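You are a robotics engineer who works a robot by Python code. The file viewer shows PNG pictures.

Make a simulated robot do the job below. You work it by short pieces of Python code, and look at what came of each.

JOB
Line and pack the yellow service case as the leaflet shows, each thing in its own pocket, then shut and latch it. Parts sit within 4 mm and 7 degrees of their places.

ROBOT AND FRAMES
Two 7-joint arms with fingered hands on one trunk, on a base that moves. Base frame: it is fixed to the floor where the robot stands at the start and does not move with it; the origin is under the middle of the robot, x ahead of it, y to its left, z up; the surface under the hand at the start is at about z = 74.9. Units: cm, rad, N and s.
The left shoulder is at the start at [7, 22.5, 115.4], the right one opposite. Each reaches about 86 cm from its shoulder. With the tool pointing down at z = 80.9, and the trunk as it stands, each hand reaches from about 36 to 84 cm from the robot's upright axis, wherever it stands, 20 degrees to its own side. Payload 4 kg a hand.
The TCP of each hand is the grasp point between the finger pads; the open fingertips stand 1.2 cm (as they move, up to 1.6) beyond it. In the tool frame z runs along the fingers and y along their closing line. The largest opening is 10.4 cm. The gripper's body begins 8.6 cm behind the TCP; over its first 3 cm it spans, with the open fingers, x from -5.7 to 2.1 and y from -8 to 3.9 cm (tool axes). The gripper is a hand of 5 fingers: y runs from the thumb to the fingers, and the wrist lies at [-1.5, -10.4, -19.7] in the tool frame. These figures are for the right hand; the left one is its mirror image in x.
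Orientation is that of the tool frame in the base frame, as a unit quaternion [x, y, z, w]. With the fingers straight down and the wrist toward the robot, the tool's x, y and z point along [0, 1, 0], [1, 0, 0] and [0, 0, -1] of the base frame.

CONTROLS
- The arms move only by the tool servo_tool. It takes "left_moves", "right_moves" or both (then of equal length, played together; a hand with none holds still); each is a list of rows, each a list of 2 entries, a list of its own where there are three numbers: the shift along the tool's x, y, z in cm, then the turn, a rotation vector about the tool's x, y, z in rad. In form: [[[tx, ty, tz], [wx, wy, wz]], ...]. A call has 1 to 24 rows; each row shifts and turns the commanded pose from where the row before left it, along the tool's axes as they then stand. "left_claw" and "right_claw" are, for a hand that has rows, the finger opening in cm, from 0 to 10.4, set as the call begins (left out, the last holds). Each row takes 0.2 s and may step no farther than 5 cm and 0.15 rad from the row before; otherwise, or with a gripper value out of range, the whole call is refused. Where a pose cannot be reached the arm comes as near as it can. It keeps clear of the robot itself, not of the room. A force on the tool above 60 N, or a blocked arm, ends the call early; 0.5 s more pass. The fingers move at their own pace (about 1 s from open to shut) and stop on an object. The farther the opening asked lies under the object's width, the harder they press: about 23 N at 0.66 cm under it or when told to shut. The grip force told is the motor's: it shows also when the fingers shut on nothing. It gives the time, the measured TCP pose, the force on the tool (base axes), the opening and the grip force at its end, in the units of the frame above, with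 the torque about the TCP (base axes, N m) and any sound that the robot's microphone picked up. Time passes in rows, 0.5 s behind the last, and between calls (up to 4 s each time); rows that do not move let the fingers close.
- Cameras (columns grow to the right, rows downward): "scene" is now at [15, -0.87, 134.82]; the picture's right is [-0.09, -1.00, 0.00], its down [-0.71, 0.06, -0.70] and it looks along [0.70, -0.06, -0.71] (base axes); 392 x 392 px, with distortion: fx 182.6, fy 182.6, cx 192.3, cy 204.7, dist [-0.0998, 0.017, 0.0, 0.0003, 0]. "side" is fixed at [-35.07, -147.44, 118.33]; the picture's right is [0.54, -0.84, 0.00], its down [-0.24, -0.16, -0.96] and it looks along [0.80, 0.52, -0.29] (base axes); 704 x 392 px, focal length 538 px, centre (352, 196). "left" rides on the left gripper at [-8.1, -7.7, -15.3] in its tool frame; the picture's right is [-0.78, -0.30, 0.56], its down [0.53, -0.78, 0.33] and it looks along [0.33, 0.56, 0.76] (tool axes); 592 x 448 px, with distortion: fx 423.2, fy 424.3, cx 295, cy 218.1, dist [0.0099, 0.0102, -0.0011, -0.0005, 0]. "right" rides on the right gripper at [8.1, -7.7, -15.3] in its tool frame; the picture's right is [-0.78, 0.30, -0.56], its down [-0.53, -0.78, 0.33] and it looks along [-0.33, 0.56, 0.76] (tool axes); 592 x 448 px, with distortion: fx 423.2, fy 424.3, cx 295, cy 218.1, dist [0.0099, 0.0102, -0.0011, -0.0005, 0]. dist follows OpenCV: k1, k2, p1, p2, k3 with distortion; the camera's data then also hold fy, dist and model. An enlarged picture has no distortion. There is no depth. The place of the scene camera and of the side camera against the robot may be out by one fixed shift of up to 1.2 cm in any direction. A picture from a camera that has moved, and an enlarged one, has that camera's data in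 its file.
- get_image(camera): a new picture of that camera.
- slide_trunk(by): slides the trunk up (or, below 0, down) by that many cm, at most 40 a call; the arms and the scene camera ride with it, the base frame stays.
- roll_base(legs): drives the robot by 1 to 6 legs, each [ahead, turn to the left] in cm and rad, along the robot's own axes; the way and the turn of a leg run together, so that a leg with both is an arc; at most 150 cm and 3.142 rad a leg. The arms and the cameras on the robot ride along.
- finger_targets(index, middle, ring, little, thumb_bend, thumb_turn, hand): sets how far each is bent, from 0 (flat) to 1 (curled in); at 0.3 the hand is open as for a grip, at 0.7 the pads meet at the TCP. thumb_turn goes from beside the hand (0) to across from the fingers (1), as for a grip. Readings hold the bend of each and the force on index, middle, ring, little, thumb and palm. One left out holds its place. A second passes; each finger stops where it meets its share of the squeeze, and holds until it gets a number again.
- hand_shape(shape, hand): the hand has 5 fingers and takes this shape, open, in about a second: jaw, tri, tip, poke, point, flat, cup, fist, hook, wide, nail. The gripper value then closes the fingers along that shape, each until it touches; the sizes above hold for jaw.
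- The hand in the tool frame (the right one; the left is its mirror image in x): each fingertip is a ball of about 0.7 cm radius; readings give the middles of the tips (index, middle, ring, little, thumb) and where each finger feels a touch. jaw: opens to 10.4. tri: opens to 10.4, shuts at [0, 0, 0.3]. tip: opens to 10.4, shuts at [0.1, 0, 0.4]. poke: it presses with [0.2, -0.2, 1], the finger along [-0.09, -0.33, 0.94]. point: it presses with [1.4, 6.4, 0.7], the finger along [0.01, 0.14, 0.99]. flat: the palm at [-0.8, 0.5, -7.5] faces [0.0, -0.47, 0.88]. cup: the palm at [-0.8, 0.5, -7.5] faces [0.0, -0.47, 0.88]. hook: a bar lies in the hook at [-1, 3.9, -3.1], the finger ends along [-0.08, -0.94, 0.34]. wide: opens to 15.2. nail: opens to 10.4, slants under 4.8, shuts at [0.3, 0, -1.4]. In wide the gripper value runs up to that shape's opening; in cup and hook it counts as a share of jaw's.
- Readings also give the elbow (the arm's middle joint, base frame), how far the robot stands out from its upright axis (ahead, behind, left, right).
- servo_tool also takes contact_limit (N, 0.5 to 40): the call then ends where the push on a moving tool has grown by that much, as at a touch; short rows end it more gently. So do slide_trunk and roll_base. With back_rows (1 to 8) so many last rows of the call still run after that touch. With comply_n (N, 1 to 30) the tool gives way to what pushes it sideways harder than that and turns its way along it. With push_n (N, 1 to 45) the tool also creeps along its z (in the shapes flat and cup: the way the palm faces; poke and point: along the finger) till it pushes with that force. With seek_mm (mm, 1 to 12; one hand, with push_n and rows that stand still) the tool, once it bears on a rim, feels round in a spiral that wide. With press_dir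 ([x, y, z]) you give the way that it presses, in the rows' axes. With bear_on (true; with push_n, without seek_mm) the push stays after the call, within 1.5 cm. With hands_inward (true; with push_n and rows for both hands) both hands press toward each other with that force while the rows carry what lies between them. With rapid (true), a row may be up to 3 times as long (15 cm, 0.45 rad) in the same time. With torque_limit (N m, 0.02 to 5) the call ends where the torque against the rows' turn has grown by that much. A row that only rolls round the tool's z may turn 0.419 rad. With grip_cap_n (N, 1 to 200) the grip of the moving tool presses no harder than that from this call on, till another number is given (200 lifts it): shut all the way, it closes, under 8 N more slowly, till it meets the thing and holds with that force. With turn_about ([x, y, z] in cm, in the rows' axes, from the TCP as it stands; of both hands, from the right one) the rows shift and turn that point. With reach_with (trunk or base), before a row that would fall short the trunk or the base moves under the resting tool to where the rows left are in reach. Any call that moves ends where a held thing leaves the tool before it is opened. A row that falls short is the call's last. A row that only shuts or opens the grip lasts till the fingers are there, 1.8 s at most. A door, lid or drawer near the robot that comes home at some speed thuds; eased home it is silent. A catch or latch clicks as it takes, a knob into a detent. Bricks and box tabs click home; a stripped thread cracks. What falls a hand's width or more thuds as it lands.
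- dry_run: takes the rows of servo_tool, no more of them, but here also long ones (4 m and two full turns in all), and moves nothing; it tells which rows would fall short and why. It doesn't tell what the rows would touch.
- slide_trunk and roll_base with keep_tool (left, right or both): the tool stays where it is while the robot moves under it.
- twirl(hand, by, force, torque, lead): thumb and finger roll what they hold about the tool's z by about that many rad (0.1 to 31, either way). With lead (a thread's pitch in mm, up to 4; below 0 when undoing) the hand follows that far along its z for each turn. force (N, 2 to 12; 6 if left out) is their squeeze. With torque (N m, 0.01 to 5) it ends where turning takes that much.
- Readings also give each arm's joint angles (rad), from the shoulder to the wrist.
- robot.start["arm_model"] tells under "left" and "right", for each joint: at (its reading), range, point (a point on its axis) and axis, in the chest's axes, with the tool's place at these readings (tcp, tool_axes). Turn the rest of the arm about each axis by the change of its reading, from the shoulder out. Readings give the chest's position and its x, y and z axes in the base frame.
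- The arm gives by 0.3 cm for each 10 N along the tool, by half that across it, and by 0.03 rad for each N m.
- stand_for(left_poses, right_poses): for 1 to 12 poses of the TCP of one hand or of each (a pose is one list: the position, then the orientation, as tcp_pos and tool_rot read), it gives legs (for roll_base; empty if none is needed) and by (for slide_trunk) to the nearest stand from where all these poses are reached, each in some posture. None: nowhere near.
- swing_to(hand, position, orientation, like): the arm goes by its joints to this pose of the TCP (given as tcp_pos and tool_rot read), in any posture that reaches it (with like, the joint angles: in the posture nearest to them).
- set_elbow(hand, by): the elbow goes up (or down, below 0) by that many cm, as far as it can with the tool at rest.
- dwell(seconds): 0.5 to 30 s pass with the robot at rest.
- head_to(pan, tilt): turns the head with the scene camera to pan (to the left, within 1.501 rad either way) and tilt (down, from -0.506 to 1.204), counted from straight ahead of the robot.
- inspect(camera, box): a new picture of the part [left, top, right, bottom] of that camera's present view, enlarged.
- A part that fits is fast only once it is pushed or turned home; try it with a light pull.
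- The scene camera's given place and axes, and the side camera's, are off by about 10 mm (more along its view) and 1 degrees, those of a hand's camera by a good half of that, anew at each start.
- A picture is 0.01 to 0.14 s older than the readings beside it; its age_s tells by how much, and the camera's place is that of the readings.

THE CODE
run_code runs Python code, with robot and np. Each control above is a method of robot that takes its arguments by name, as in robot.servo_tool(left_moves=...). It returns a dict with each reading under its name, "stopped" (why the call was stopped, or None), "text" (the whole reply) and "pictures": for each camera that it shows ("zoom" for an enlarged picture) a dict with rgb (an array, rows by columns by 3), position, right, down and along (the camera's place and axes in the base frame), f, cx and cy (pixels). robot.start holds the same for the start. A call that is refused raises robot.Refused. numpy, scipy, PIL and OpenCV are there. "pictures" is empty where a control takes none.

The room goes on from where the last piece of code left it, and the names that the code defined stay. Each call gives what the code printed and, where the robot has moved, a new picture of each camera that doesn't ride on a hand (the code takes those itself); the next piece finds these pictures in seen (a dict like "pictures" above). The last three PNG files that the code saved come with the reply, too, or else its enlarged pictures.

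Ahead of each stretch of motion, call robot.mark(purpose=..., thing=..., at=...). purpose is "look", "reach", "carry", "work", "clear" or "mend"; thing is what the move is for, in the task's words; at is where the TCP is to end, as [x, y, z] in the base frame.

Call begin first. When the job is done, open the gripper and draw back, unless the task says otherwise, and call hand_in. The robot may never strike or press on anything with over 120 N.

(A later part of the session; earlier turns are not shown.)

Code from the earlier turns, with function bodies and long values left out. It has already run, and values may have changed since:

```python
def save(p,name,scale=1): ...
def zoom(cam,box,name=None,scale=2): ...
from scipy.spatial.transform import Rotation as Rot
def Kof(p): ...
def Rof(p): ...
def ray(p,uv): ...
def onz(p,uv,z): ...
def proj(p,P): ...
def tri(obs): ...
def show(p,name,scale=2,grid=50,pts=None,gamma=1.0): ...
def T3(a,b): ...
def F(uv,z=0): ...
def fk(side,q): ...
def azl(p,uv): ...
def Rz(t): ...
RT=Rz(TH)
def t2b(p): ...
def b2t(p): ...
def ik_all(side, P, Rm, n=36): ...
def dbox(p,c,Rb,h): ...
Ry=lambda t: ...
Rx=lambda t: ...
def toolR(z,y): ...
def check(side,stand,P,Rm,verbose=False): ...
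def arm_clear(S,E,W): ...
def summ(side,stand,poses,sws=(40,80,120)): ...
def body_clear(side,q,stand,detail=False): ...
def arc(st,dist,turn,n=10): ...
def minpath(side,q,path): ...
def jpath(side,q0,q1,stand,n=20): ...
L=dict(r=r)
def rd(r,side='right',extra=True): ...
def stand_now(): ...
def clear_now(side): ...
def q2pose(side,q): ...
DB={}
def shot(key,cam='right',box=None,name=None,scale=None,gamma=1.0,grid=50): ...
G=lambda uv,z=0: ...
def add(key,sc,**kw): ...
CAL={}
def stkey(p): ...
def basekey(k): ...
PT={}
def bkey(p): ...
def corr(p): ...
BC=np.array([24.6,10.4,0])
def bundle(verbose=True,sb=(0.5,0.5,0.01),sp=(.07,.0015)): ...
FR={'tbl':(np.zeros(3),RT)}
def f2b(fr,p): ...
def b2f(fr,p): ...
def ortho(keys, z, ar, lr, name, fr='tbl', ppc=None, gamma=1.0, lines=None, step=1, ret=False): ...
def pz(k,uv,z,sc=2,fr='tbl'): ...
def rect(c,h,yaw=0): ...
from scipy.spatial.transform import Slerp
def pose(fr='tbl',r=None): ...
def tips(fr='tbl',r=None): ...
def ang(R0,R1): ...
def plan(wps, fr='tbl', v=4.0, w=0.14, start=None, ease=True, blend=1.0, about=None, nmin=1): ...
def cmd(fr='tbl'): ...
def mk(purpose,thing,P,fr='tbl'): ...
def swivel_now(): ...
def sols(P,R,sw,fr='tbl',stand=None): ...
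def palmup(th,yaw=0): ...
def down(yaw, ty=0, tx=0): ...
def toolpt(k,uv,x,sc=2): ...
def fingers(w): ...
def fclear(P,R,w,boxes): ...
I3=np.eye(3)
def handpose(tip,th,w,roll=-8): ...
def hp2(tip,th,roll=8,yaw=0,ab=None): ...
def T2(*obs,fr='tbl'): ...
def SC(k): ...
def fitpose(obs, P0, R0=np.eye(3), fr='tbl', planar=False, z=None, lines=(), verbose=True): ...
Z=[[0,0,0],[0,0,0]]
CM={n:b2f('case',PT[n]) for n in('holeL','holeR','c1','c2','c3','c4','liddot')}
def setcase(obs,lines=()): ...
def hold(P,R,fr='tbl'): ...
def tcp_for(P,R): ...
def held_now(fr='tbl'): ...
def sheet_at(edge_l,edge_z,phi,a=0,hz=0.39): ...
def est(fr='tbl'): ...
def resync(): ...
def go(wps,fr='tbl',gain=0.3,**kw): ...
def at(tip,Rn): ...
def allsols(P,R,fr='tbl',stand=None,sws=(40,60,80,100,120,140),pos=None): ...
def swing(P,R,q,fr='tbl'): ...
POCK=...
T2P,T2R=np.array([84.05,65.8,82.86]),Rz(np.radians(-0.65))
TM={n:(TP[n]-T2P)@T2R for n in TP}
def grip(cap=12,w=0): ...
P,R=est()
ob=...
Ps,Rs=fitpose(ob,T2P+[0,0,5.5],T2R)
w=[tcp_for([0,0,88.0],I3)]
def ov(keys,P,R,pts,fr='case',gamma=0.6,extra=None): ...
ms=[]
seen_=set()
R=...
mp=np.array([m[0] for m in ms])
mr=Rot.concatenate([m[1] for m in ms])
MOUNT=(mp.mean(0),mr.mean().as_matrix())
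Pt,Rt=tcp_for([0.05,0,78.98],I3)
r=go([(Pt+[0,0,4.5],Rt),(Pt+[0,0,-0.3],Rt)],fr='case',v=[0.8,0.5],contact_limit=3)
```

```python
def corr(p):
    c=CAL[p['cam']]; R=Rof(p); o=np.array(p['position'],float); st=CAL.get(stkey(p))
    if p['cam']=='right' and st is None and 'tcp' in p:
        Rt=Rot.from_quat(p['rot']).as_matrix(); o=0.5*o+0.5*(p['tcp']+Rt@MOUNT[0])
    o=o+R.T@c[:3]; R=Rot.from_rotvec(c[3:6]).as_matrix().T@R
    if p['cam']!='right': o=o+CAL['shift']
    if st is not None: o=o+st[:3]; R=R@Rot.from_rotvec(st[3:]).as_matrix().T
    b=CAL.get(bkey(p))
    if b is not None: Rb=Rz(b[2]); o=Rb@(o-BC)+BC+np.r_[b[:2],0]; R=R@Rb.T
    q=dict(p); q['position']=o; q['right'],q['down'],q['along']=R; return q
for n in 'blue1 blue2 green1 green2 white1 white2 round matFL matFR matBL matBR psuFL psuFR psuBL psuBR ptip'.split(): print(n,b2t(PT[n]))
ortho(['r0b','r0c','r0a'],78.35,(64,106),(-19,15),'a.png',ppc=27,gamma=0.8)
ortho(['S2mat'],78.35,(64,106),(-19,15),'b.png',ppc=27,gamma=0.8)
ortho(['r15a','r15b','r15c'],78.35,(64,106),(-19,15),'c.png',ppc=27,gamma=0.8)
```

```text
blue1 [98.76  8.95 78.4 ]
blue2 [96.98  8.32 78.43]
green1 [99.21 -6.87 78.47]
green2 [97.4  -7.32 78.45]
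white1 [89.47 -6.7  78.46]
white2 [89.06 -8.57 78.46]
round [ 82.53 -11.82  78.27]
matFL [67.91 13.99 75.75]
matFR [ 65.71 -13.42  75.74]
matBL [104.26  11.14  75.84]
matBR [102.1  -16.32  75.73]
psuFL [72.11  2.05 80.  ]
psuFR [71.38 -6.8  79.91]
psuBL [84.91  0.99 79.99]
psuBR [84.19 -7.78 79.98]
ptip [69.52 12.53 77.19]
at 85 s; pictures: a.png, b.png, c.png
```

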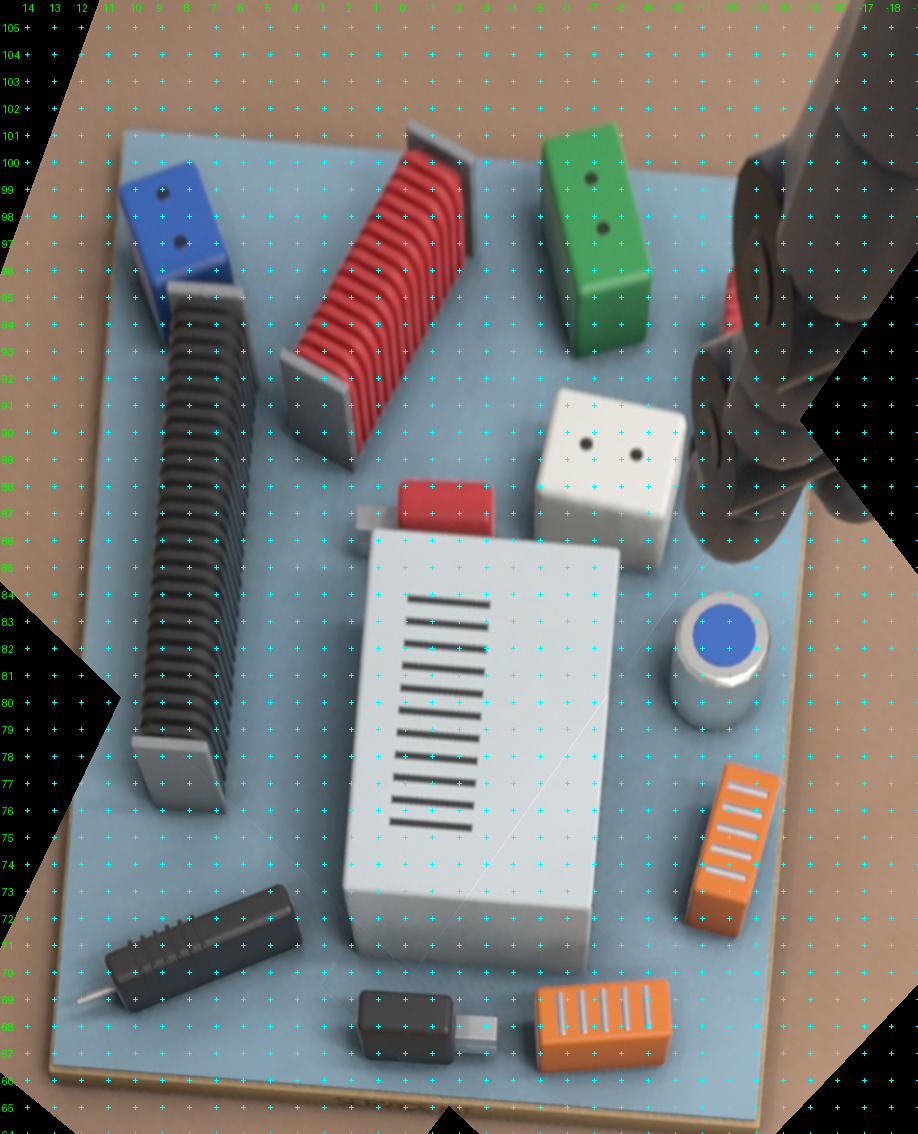

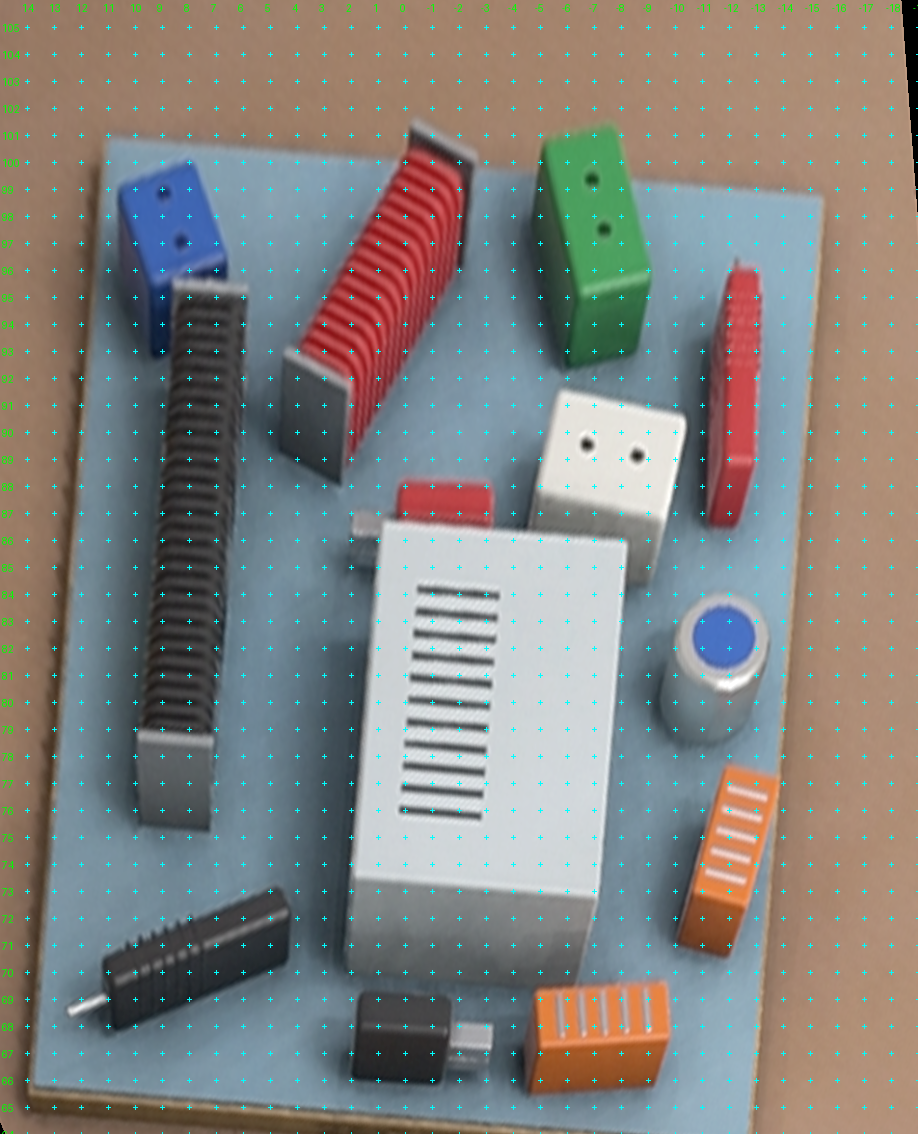

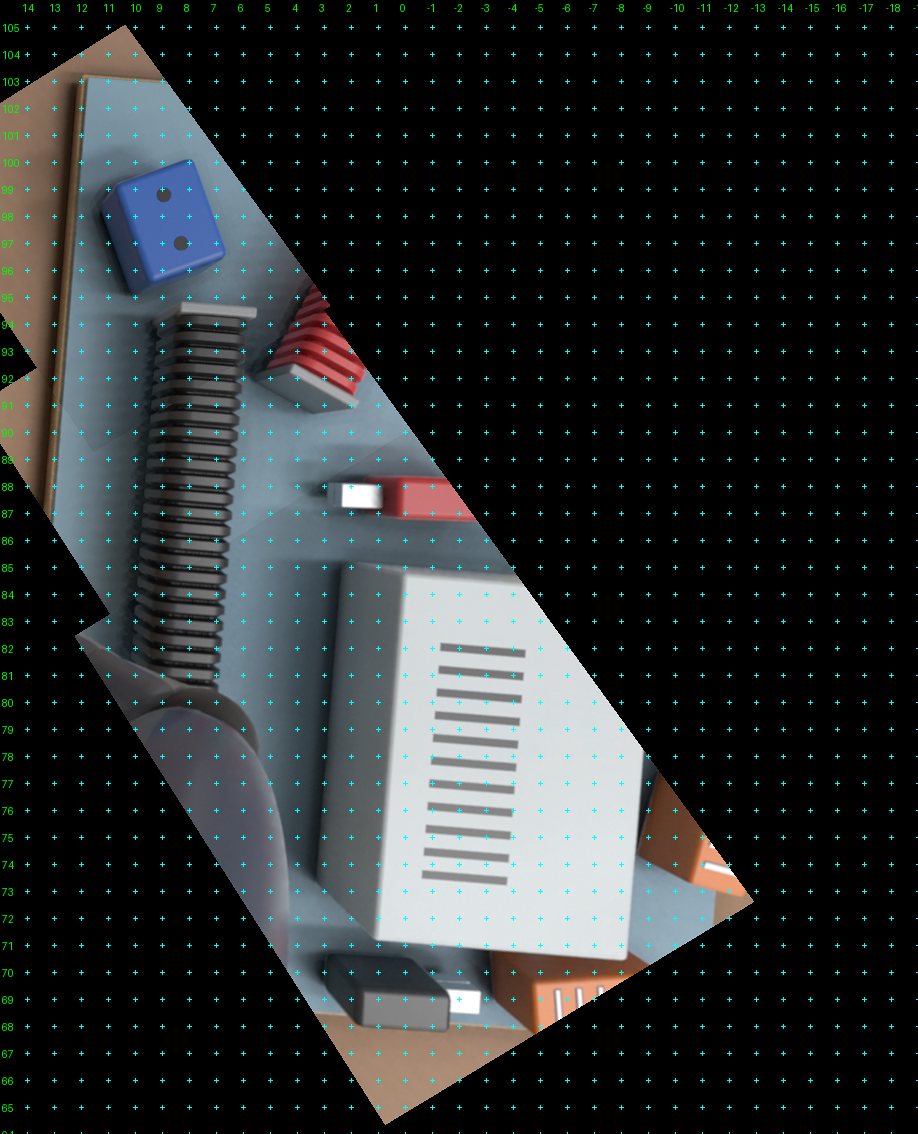

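```python
PART={'green':dict(c=(98.3,-7.1),hd=14.0,L=5.8,W=2.8,top=78.42),'blue':dict(c=(97.87,8.63),hd=19.5,L=3.8,W=3.0,top=78.42),'white':dict(c=(89.27,-7.63),hd=77.6,L=4.8,W=3.8,top=78.42),
 'round':dict(c=(82.5,-11.8),hd=90,L=3.35,W=3.35,top=78.3),'o1':dict(c=(75.1,-12.28),hd=-14,L=4.85,W=2.05,top=78.2),'o2':dict(c=(68.55,-7.3),hd=92,L=4.85,W=2.05,top=78.2)}
P,R=est('case')
mk('clear','lower foam tray',P+[0,0,10],'case')
r=go([(P+[0,0,2],R),(P+[0,-2,10.5],R)],fr='case',claw=6.1,pre=2,v=[1.2,3]); 
shot('r22',name='a.png',gamma=0.6)
Rg=down(14-90); Pg=np.array([98.3,-7.1,84])
rows,ps=plan([([90,15,89],Slerp([0,1],Rot.from_matrix([est()[1],Rg]))(0.45).as_matrix()),(Pg,Rg),(Pg-[0,0,6],Rg)],start=est()); print(len(rows),robot.dry_run(right_moves=rows)['text'])
```

```text
t 87.5 stop None | tcp [91.09  1.91 87.99] tbl [85.28 32.06 87.99] F [-0.2, 0.2, -0.3] T [-0.02, -0.02, -0.02] w 6.06 gf 0.1
   q [1.025, 1.597, -1.712, 1.962, 0.466, -1.03, 2.213] elb [ 73.34   3.04 125.78] chest [24.45, 10.8, 126.82] ff [0.1, 0.1, 0.0, 0.0, 0.0, 0.1] clear {'leaf': (8.1, 9.7), 'lid': (28.1, 5.7), 'case': (20.3, 3.3)}
   rows 8 case [ 0.09 -1.86 87.99] err [0.06 0.1  0.01] rot err [-0. -0.  0.]
13 every row is in reach
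right fingertips at the last pose, as now bent (base frame): [[90.7, -43.2, 77.8], [89.0, -43.1, 77.8], [87.9, -38.5, 83.8], [86.8, -38.2, 84.4], [90.7, -35.5, 77.9]]
at 88 s; pictures: scene, side, a.png
```

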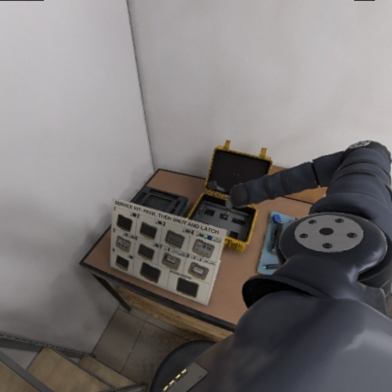

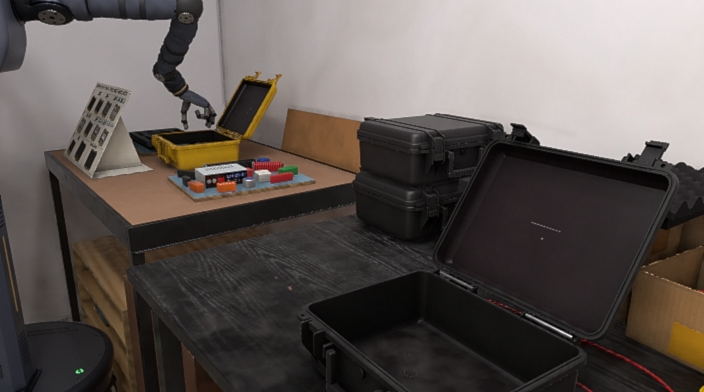

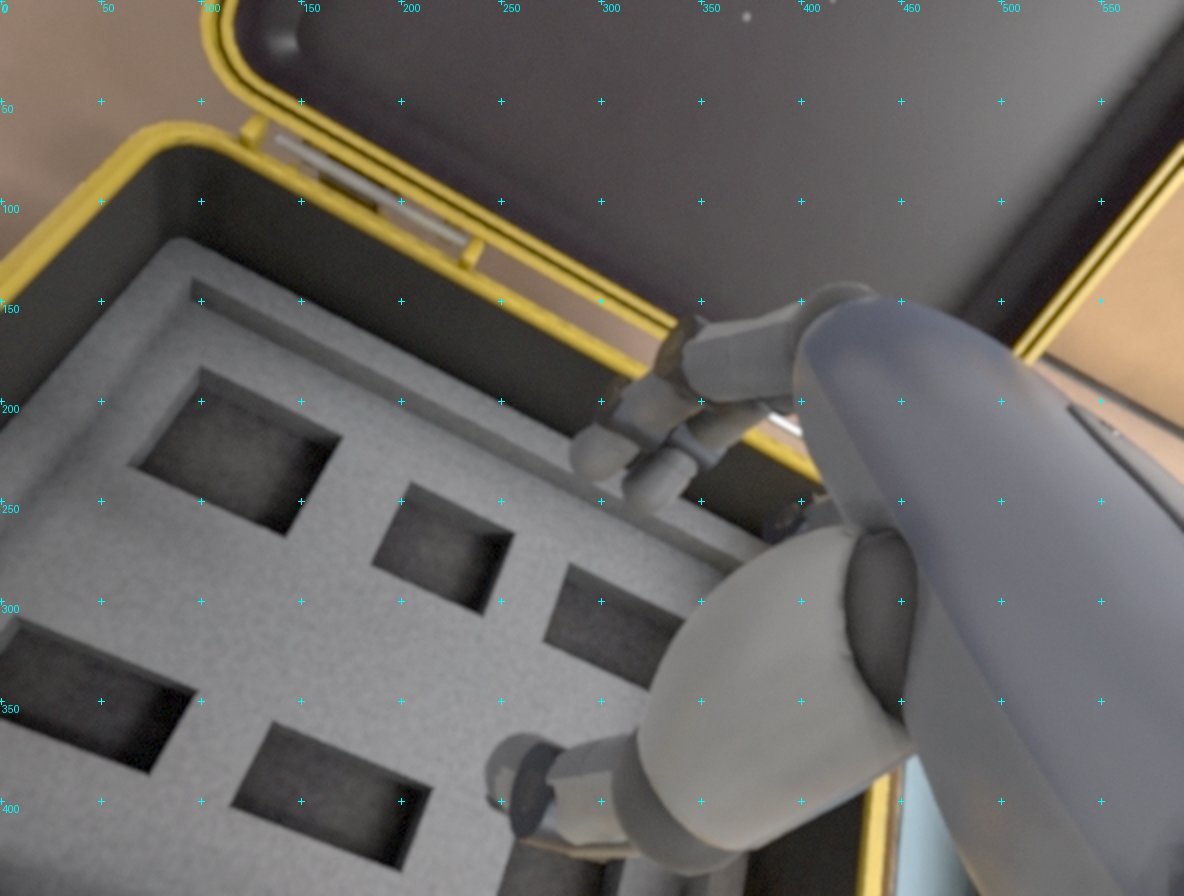

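```python
ob=[('r22',uv,TM[n]) for n,uv in dict(tiBL=(193,278),wBL=(201,366),wBR=(343,436),wFL=(127,464),wFR=(285,537),bBL=(411,481),bBR=(514,533),bFL=(371,563),bFR=(483,616),gBL=(570,562),gFL=(542,640),o1BR=(198,690),o1FR=(150,774),o2BL=(273,720),o2BR=(432,788),o2FL=(229,804),o2FR=(402,872)).items()]
Ps,Rs=fitpose(ob,[0,0,79.0],I3,fr='case',planar=True,z='free')
ob=[('r21',uv,TM[n]) for n,uv in dict(tiBL=(289,50),wBL=(302,179),wBR=(495,288),wFL=(210,300),wFR=(431,413),bBL=(584,351),bFL=(544,454),bFR=(693,533),o1BL=(57,497),o1BR=(328,619),o1FR=(265,743),o2BL=(433,665),o2FL=(383,790),gBL=(788,467),rBR=(913,849)).items()]
Ps2,Rs2=fitpose(ob,[0,0,79.0],I3,fr='case',planar=True,z='free')
Pm=(Ps+Ps2)/2; Rm=Rot.from_matrix([Rs,Rs2]).mean().as_matrix()
FR['t2']=(f2b('case',[Pm[0],Pm[1],0]),FR['case'][1]@Rm); ZT2=Pm[2]-1.56; print(ZT2)
mk('reach','green block',[98.3,-7.1,78.1])
Pg=np.array([98.3,-7.1,83])
r=go([([90,15,89],Slerp([0,1],Rot.from_matrix([est()[1],Rg]))(0.45).as_matrix()),(Pg+[0,0.5,2.5],Rg),(Pg,Rg)],v=[4.5,4.5,2.5]); print(swivel_now())
r=rd(robot.hand_shape(shape='tip',hand='right'),extra=False); print(r['right_fingertips'])
shot('r23',name='a.png',gamma=0.8)
```

```text
fit [-0.04  0.28 78.81] rot [ 0.    0.   -0.04] res [-0.36 -1.01  0.12 -0.3   0.78  0.42  0.    0.39  0.35  0.6  -0.3  -0.14  0.66 -0.09 -0.69  0.37 -0.1   0.43 -0.91 -0.29 -0.45  0.38  0.94 -0.43  0.08  0.27
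 -0.15 -0.57  0.89 -0.88 -0.39  0.5  -0.57  0.32]
fit [ 0.01  0.12 79.04] rot [0.   0.   0.19] res [ 1.11  0.08  0.12  0.73 -0.1  -0.01 -0.49  0.18 -0.28  0.49 -0.52 -0.36 -0.63  0.35  0.11 -0.13 -0.14 -0.23  0.52 -0.46  0.15  0.1   0.3  -0.46 -0.94  0.32
 -0.41 -0.49  1.22 -0.12]
77.36458644989065
t 90.4 stop None | tcp [ 90.31 -39.55  83.28] tbl [98.32 -7.31 83.28] F [-0.2, 0.1, -0.2] T [0.0, 0.01, 0.03] w 6.06 gf 0.1
   q [0.894, 1.609, -2.086, 0.993, 1.59, -0.817, 2.094] elb [ 73.05   2.42 125.42] chest [24.44, 10.8, 126.81] ff [0.0, 0.0, 0.0, 0.1, 0.1, 0.0] clear {'table': (24.7, 7.0)}
   rows 12 tbl [98.32 -7.31 83.28] err [ 0.02 -0.21  0.28] rot err [0.22 0.07 0.01]
(156.072333501657, 58.182380439820605)
t 91.3 stop None | tcp [ 90.34 -39.52  83.28] tbl [98.34 -7.27 83.28] F [-0.2, -0.2, -0.1] T [-0.01, -0.04, -0.01] w 9.72 gf 0.1
[[0.05, 5.78, 0.26], [-0.9, -0.31, -4.21], [-2.48, -0.61, -5.54], [-3.55, -0.89, -6.23], [0.04, -5.87, 0.27]]
at 91 s; pictures: scene, side, a.png
```

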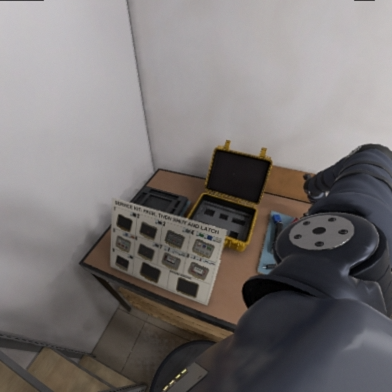

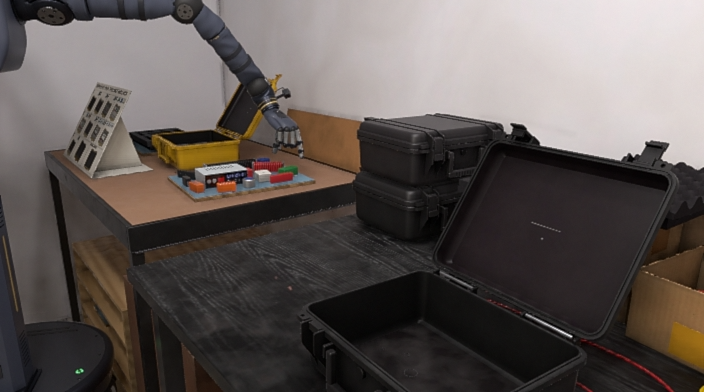

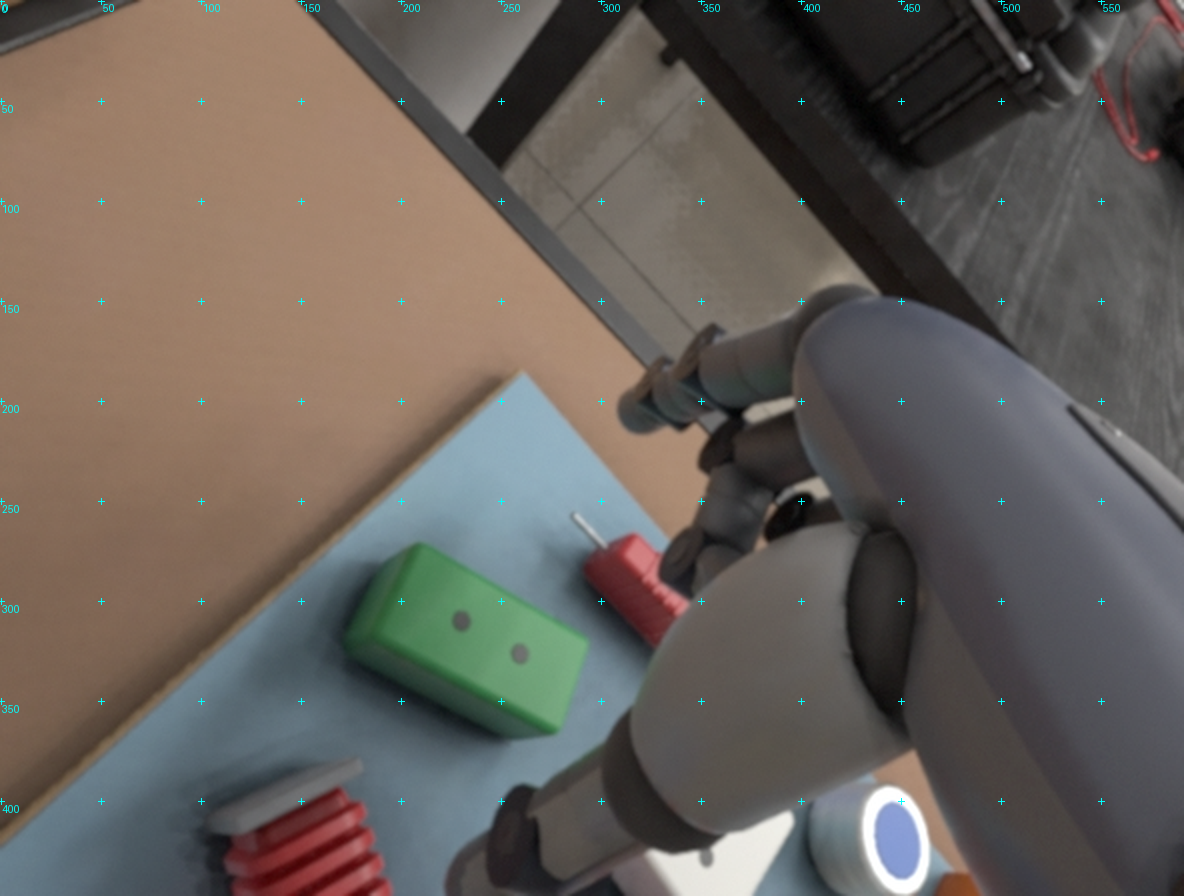

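```python
print(pz('r23',(461,621),78.44),pz('r23',(519,653),78.44),b2t(PT['green1']),b2t(PT['green2']),pz('r23',(897,838),78.3))
def pick(name,yh,margin=0.9,depth=0.65,off=0,cap=10,ty=0,width=None,thing=None):
    p=PART[name]; R=down(yh,ty); ax=Rz(np.radians(p['hd']))@[1,0,0]
    P=np.array([*p['c'],p['top']-depth])+ax*off-R@[0,0,0.33]
    mk('reach',thing or name+' block',P)
    r=go([(P+[0,0,2.2],R),(P,R)],claw=(width or p['W'])+margin,v=[1.5,0.7],contact_limit=3,quiet=True)
    if r['stopped']: print('STOPPED',r['right_finger forces'],r.get('right_touch')); return False
    r=grip(cap)
    hold(np.array([*p['c'],p['top']]),Rz(np.radians(p['hd']-90))); L['part']=name
    return True
def rect3(name,z=0):
    p=PART[name]; return np.array([[a*p['W']/2,l*p['L']/2,z] for a,l in[(1,1),(1,-1),(-1,-1),(-1,1),(1,1)]])
PART['green']['c']=(98.33,-7.08)
ok=pick('green',14-90)
shot('r24',name='a.png',gamma=0.8)
```

```text
[99.2  -6.98 78.44] [97.38 -7.43 78.44] [99.21 -6.87 78.47] [97.4  -7.32 78.45] [ 82.55 -11.91  78.3 ]
t 93.7 stop None | tcp [ 90.29 -39.29  78.23] tbl [98.21 -7.07 78.23] F [-0.2, -0.3, -0.2] T [-0.01, 0.01, 0.0] w 3.77 gf 0.0
   rows 6 tbl [98.21 -7.07 78.23] err [-0.12  0.01  0.13] rot err [0.11 0.03 0.13]
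t 95.0 stop None | tcp [ 90.29 -39.3   78.25] tbl [98.22 -7.08 78.25] F [0.4, 0.0, -0.8] T [0.03, 0.0, 0.0] w 2.74 gf 10.0
   q [0.733, 1.429, -2.154, 0.822, 1.829, -0.695, 2.051] elb [ 74.19   5.56 121.4 ] chest [24.47, 10.79, 126.81] ff [8.0, 0.0, 0.1, 0.0, 8.0, 0.0] clear {'table': (19.7, 2.0)}
   right_touch [[0.04, 1.59, 0.35], None, None, None, [-0.05, -1.35, 0.3]]
   tips [[0.03, 1.95, 0.4], [-0.94, -0.4, -5.2], [-2.52, -0.73, -5.9], [-3.64, -0.76, -6.64], [0.01, -1.9, 0.25]]
at 95 s; pictures: scene, side, a.png
```

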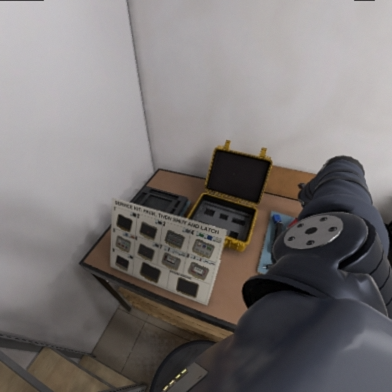

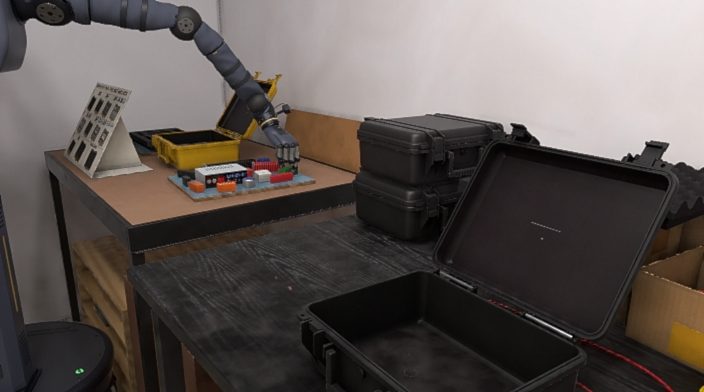

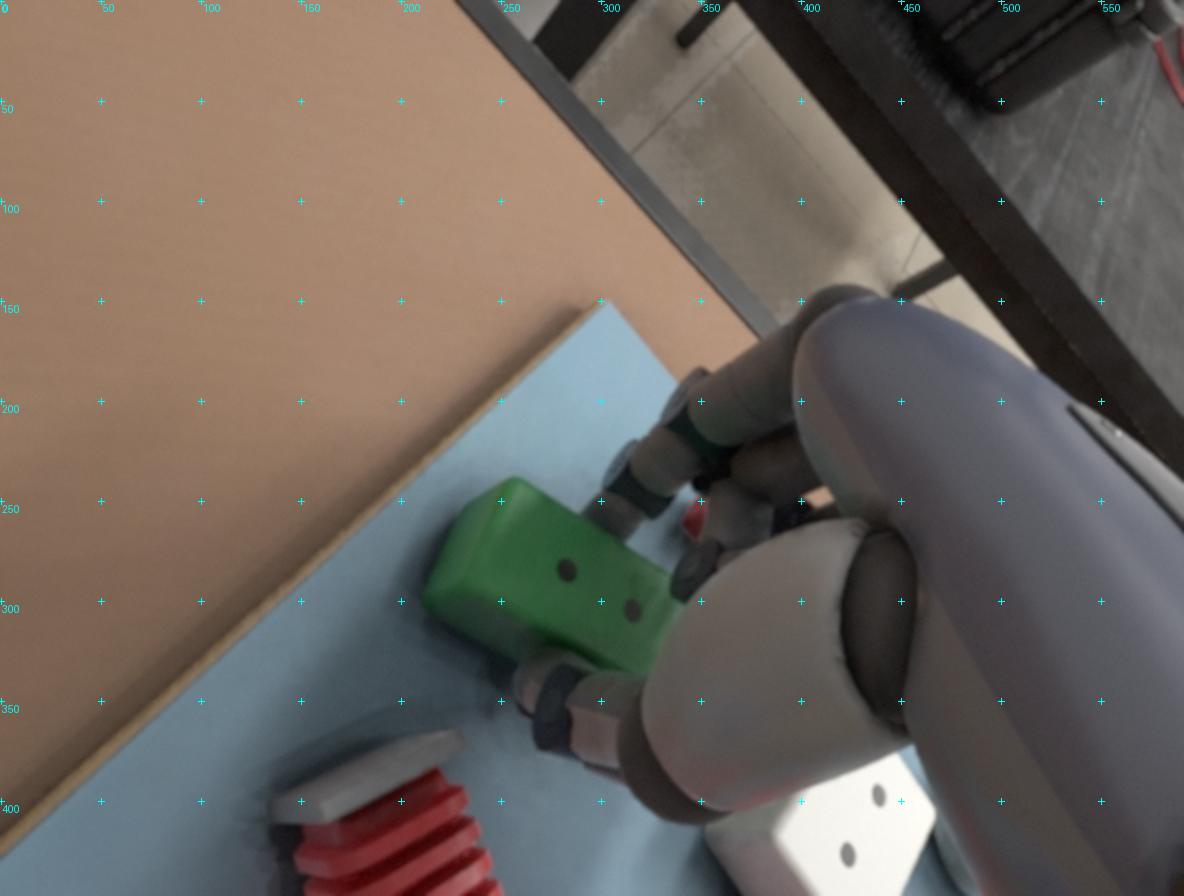

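```python
_shot=shot
def shot(key,cam='right',box=None,name=None,scale=None,gamma=1.0,grid=50):
    p=_shot(key,cam,box,name,scale,gamma,grid)
    if cam=='right':
        p['raw']=(p['position'],p['tcp'],p['rot']); Pb,Rb=L['est']; p['tcp']=Pb; p['rot']=Rot.from_matrix(Rb).as_quat()
        p['position']=Pb+Rb@MOUNT[0]; p['right'],p['down'],p['along']=(Rb@MOUNT[1]).T
    return p
def hold(P,R,fr='tbl'):
    Pt,Rt=est(fr); L['held']=(Rt.T@(P-Pt),Rt.T@R)
def held_now(fr='tbl'):
    Pt,Rt=est(fr); return Pt+Rt@L['held'][0],Rt@L['held'][1]
def blobs(k,z,guess,fr='tbl',rad=0.45):
    out=[]
    for g in guess:
        im,ppc=ortho(k,z,(g[0]-rad,g[0]+rad),(g[1]-rad,g[1]+rad),None,fr,ppc=60,ret=True); a=im.astype(float); bg=np.median(np.r_[a[0],a[-1],a[:,0],a[:,-1]],axis=0)
        d=np.linalg.norm(a-bg,axis=2); m=d>0.5*d.max(); ys,xs=np.nonzero(m); out.append([g[0]+rad-(ys.mean()+.5)/ppc,g[1]+rad-(xs.mean()+.5)/ppc,z])
    return np.array(out)
def from_holes(k,z,P,R,fr='tbl'):
    h=blobs(k,z,[P+R@[0,0.93,0],P+R@[0,-0.93,0]],fr); d=h[0]-h[1]; print('holes',h,np.linalg.norm(d)); return h.mean(0),Rz(np.arctan2(d[1],d[0])-np.pi/2)
shot('r24')
P,R=from_holes('r24',78.44,np.array([98.3,-7.1,78.44]),Rz(np.radians(14-90))); print(P,np.degrees(Rot.from_matrix(R).as_rotvec()))
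hold(P,Rz(np.radians(14.2-90)))
def pocket_pose(name,dz,fr='t2',pk=None,ztop=None):
    p=(pk or POCK)[name]; return np.array([p[0],p[1],(ztop or ZT2+1.27)+dz]),I3
def carry(Pt,Rt,fr,zc=88.0,lift=2.5,via=None,v=4.0):
    P,R=est(); Pe=b2t(f2b(fr,Pt)); Re=RT.T@FR[fr][1]@Rt; sl=Slerp([0,1],Rot.from_matrix([R,Re]))
    m=np.array(via if via is not None else [(P[0]+2*Pe[0])/3,(P[1]+19)/2]); 
    w=[(P+[0,0,lift],R),([*m,zc],sl(0.5).as_matrix()),([Pe[0],Pe[1],zc-0.5],Re),(Pe,Re)]
    return go(w,v=[1.5,v,v,2.5],blend=0.8)
Pt,Rt=tcp_for(*pocket_pose('green',2.2))
mk('carry','green block',Pt-[0,0,2.2],'t2')
r=carry(Pt,Rt,'t2'); print(swivel_now(),r['right_fingertips'])
def look2(key,name,zp,fr='t2',pk=None,box=[170,190,400,364],win=(5,5.5)):
    shot(key,box=box); P,R=held_now(fr); p=(pk or POCK)[name]
    ar=(p[0]-win[0],p[0]+win[0]);lr=(p[1]-win[1],p[1]+win[1])
    ortho(key,P[2],ar,lr,'a.png',fr,ppc=80,gamma=0.7,lines=[P+rect3(L['part'])@R.T])
    ortho(key,zp,ar,lr,'b.png',fr,ppc=80,gamma=0.7,lines=[rect(p,np.array(p[2:4])/2)]); print('held',P,np.degrees(Rot.from_matrix(R).as_rotvec()))
look2('r25','green',ZT2); shot('r25f',name='c.png',gamma=0.7)
```

```text
holes [[99.27 -7.03 78.44]
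 [97.44 -7.48 78.44]] 1.8831088365148163
[98.36 -7.26 78.44] [  0.     0.   -76.07]
t 98.8 stop None | tcp [92.84 -4.81 80.74] tbl [89.17 26.3  80.74] F [-0.9, 0.5, -0.7] T [0.02, 0.0, -0.04] w 2.58 gf 10.4
   q [0.838, 1.499, -1.688, 1.693, 0.504, -0.909, 2.121] elb [ 74.06   5.2  123.45] chest [24.45, 10.78, 126.81] ff [8.2, 0.0, 0.1, 0.0, 8.2, 0.0] clear {'lid': (20.6, 0.8), 'table': (22.2, 4.5), 'case': (13.7, -3.8)}
   right_touch [[0.03, 1.6, 0.48], None, None, None, [0.02, -1.41, 0.28]]
   rows 16 tbl [89.17 26.3  80.74] err [-0.05 -0.07  0.21] rot err [ 0.05  0.22 -0.16]
(126.02001601861473, 45.42172725419665) [[0.03, 1.95, 0.4], [-0.95, -0.23, -5.89], [-2.56, -0.44, -6.56], [-3.69, -0.55, -6.95], [0.02, -1.89, 0.29]]
held [ 4.57 -7.49 80.9 ] [ 0.01  0.07 -0.05]
at 99 s; pictures: scene, side, a.png, b.png, c.png
```

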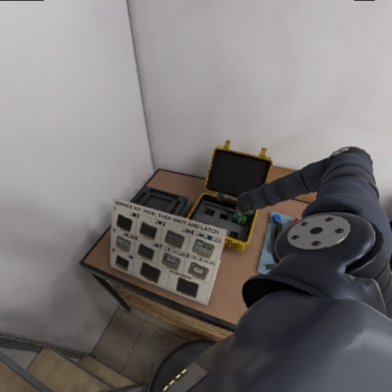

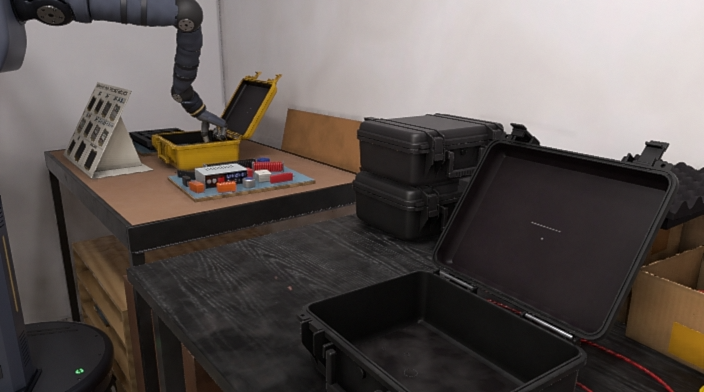

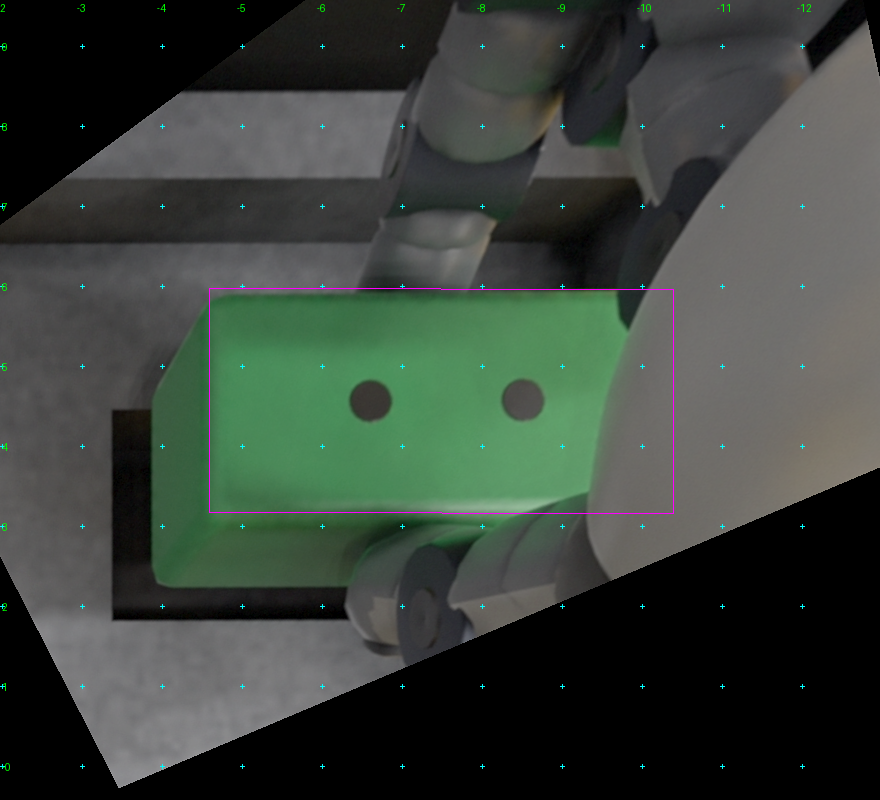

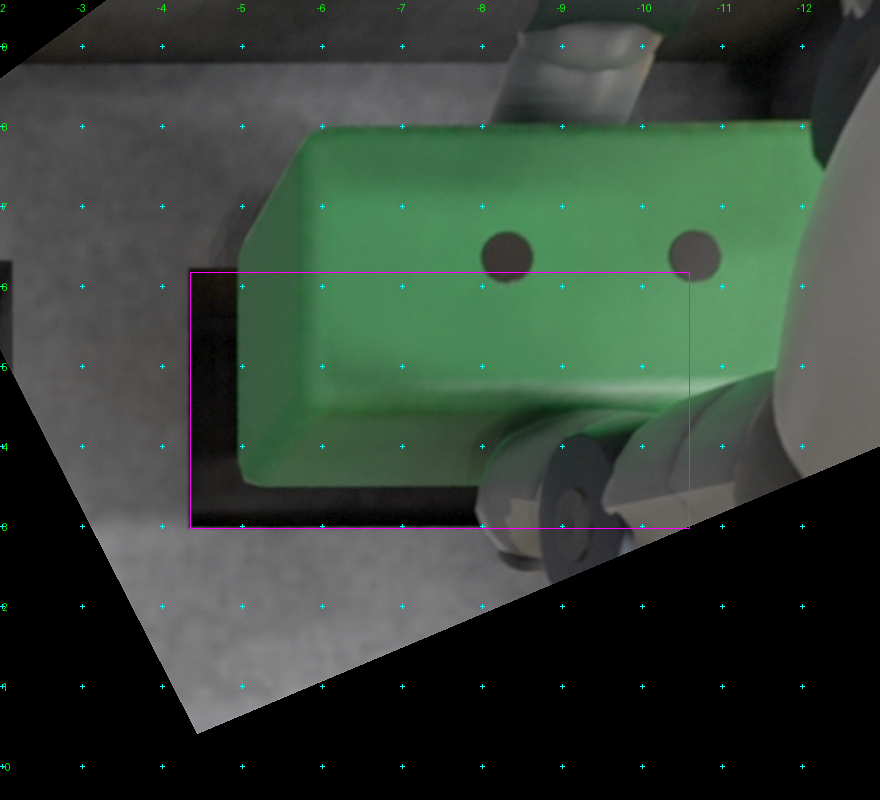

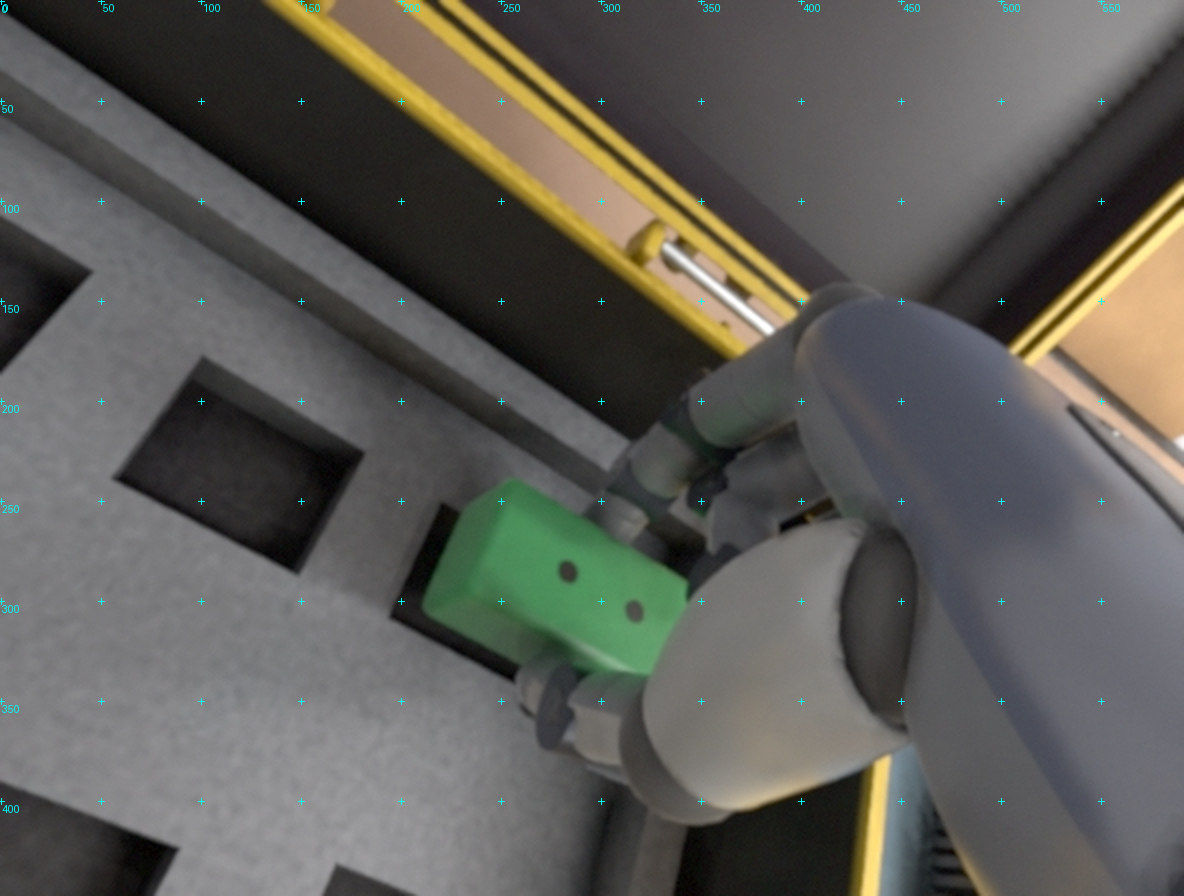

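```python
def seat(name,Pp,Rp,fr,extra=0.15,thing=None,v=0.5,lim=2.5):
    Pt,Rt=tcp_for(Pp,Rp); P,R=est(fr)
    w=[(Pt+[0,0,max(0.5,P[2]-Pt[2]-0.6)],Rt),(Pt-[0,0,extra],Rt)]
    r=go(w,fr=fr,v=v,contact_limit=lim,blend=0.3); print('   short by',held_now(fr)[0]-Pp,r['right_finger forces']); return r
def release(w,thing,fr='t2',up=3.0):
    P,R=est(fr); mk('clear',thing,P+[0,0,up],fr)
    return go([(P+[0,0,up],R)],fr=fr,claw=w,pre=2,v=1.5,quiet=True)
Pp,Rp=pocket_pose('green',0); r=seat('green',Pp+[0.03,0.05,0],Rp,'t2')
shot('r26',name='a.png',gamma=0.7)
```

```text
t 100.5 stop stopped in row 6 (right hand): the force on the tool changed by as much as was asked; the commanded pose now lies on the row's line, as far along as the tool got | tcp [93.17 -4.62 78.84] tbl [89.41 26.59 78.84] F [-0.4, 0.0, 1.2] T [-0.02, -0.02, 0.0] w 2.53 gf 9.6
   q [0.812, 1.449, -1.695, 1.634, 0.485, -0.894, 2.15] elb [ 74.58   6.6  122.34] chest [24.43, 10.8, 126.81] ff [8.6, 0.0, 0.1, 0.0, 8.8, 0.0] clear {'lid': (19.4, 0.1), 'table': (20.3, 2.7), 'case': (11.8, -5.3)}
   right_touch [[-0.05, 1.59, 0.43], None, None, None, [-0.01, -1.49, 0.3]]
   rows 6 t2 [ 4.57 -7.25 78.84] err [0.15 0.18 0.66] rot err [-0.32 -0.1  -0.16]
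   short by [0.15 0.18 0.51] [8.6, 0.0, 0.1, 0.0, 8.8, 0.0]
at 100 s; pictures: scene, side, a.png
```

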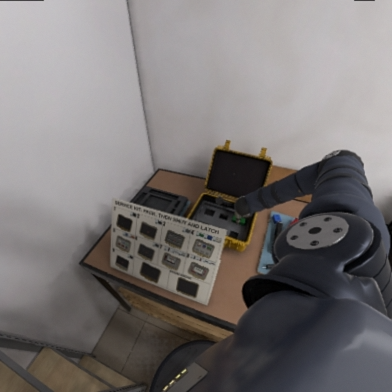

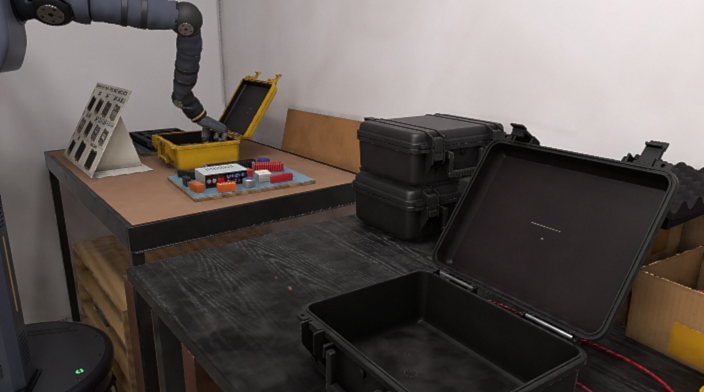

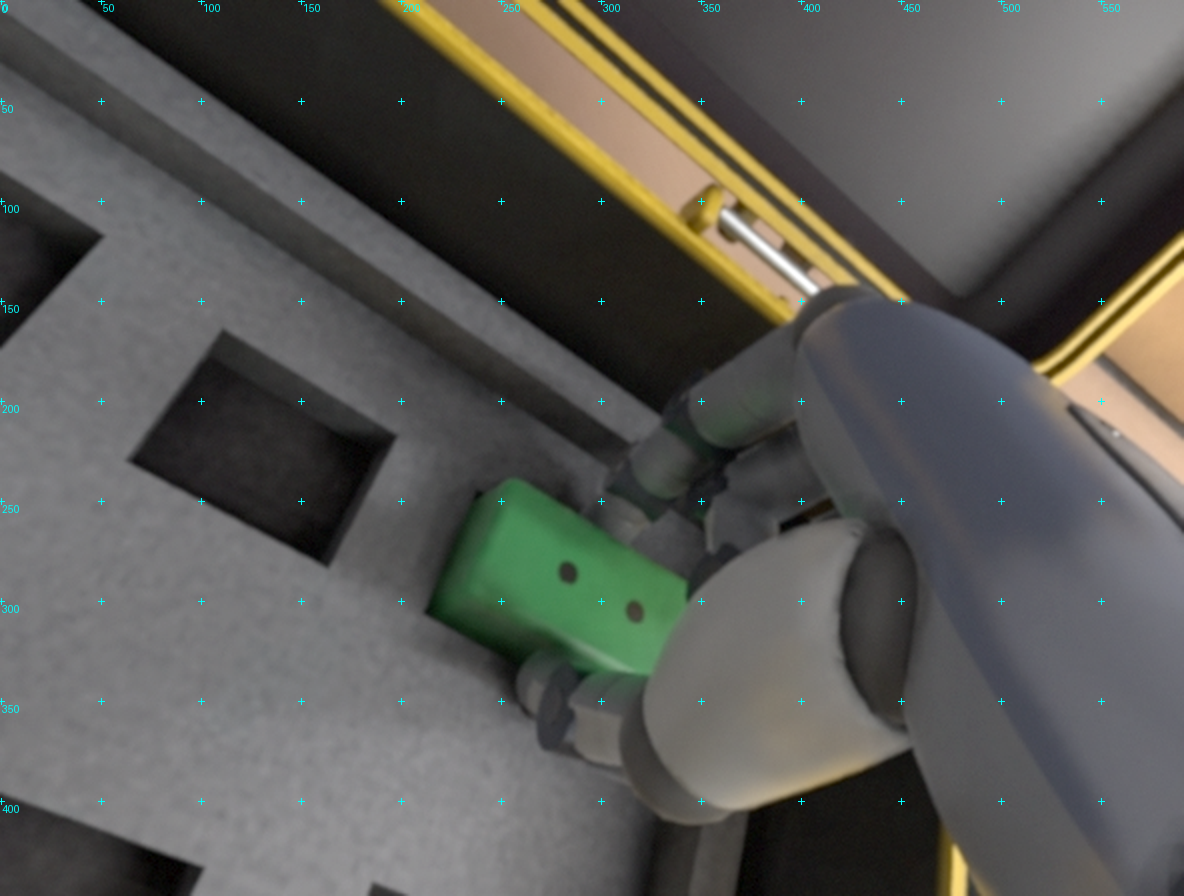

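```python
show(DB['r1c'],'a.png',2,gamma=0.7); show(DB['r3d'],'b.png',2,gamma=0.7); show(DB['S2case'],'c.png',2.5,gamma=0.7)
```

```text
at 100 s; pictures: a.png, b.png, c.png
```

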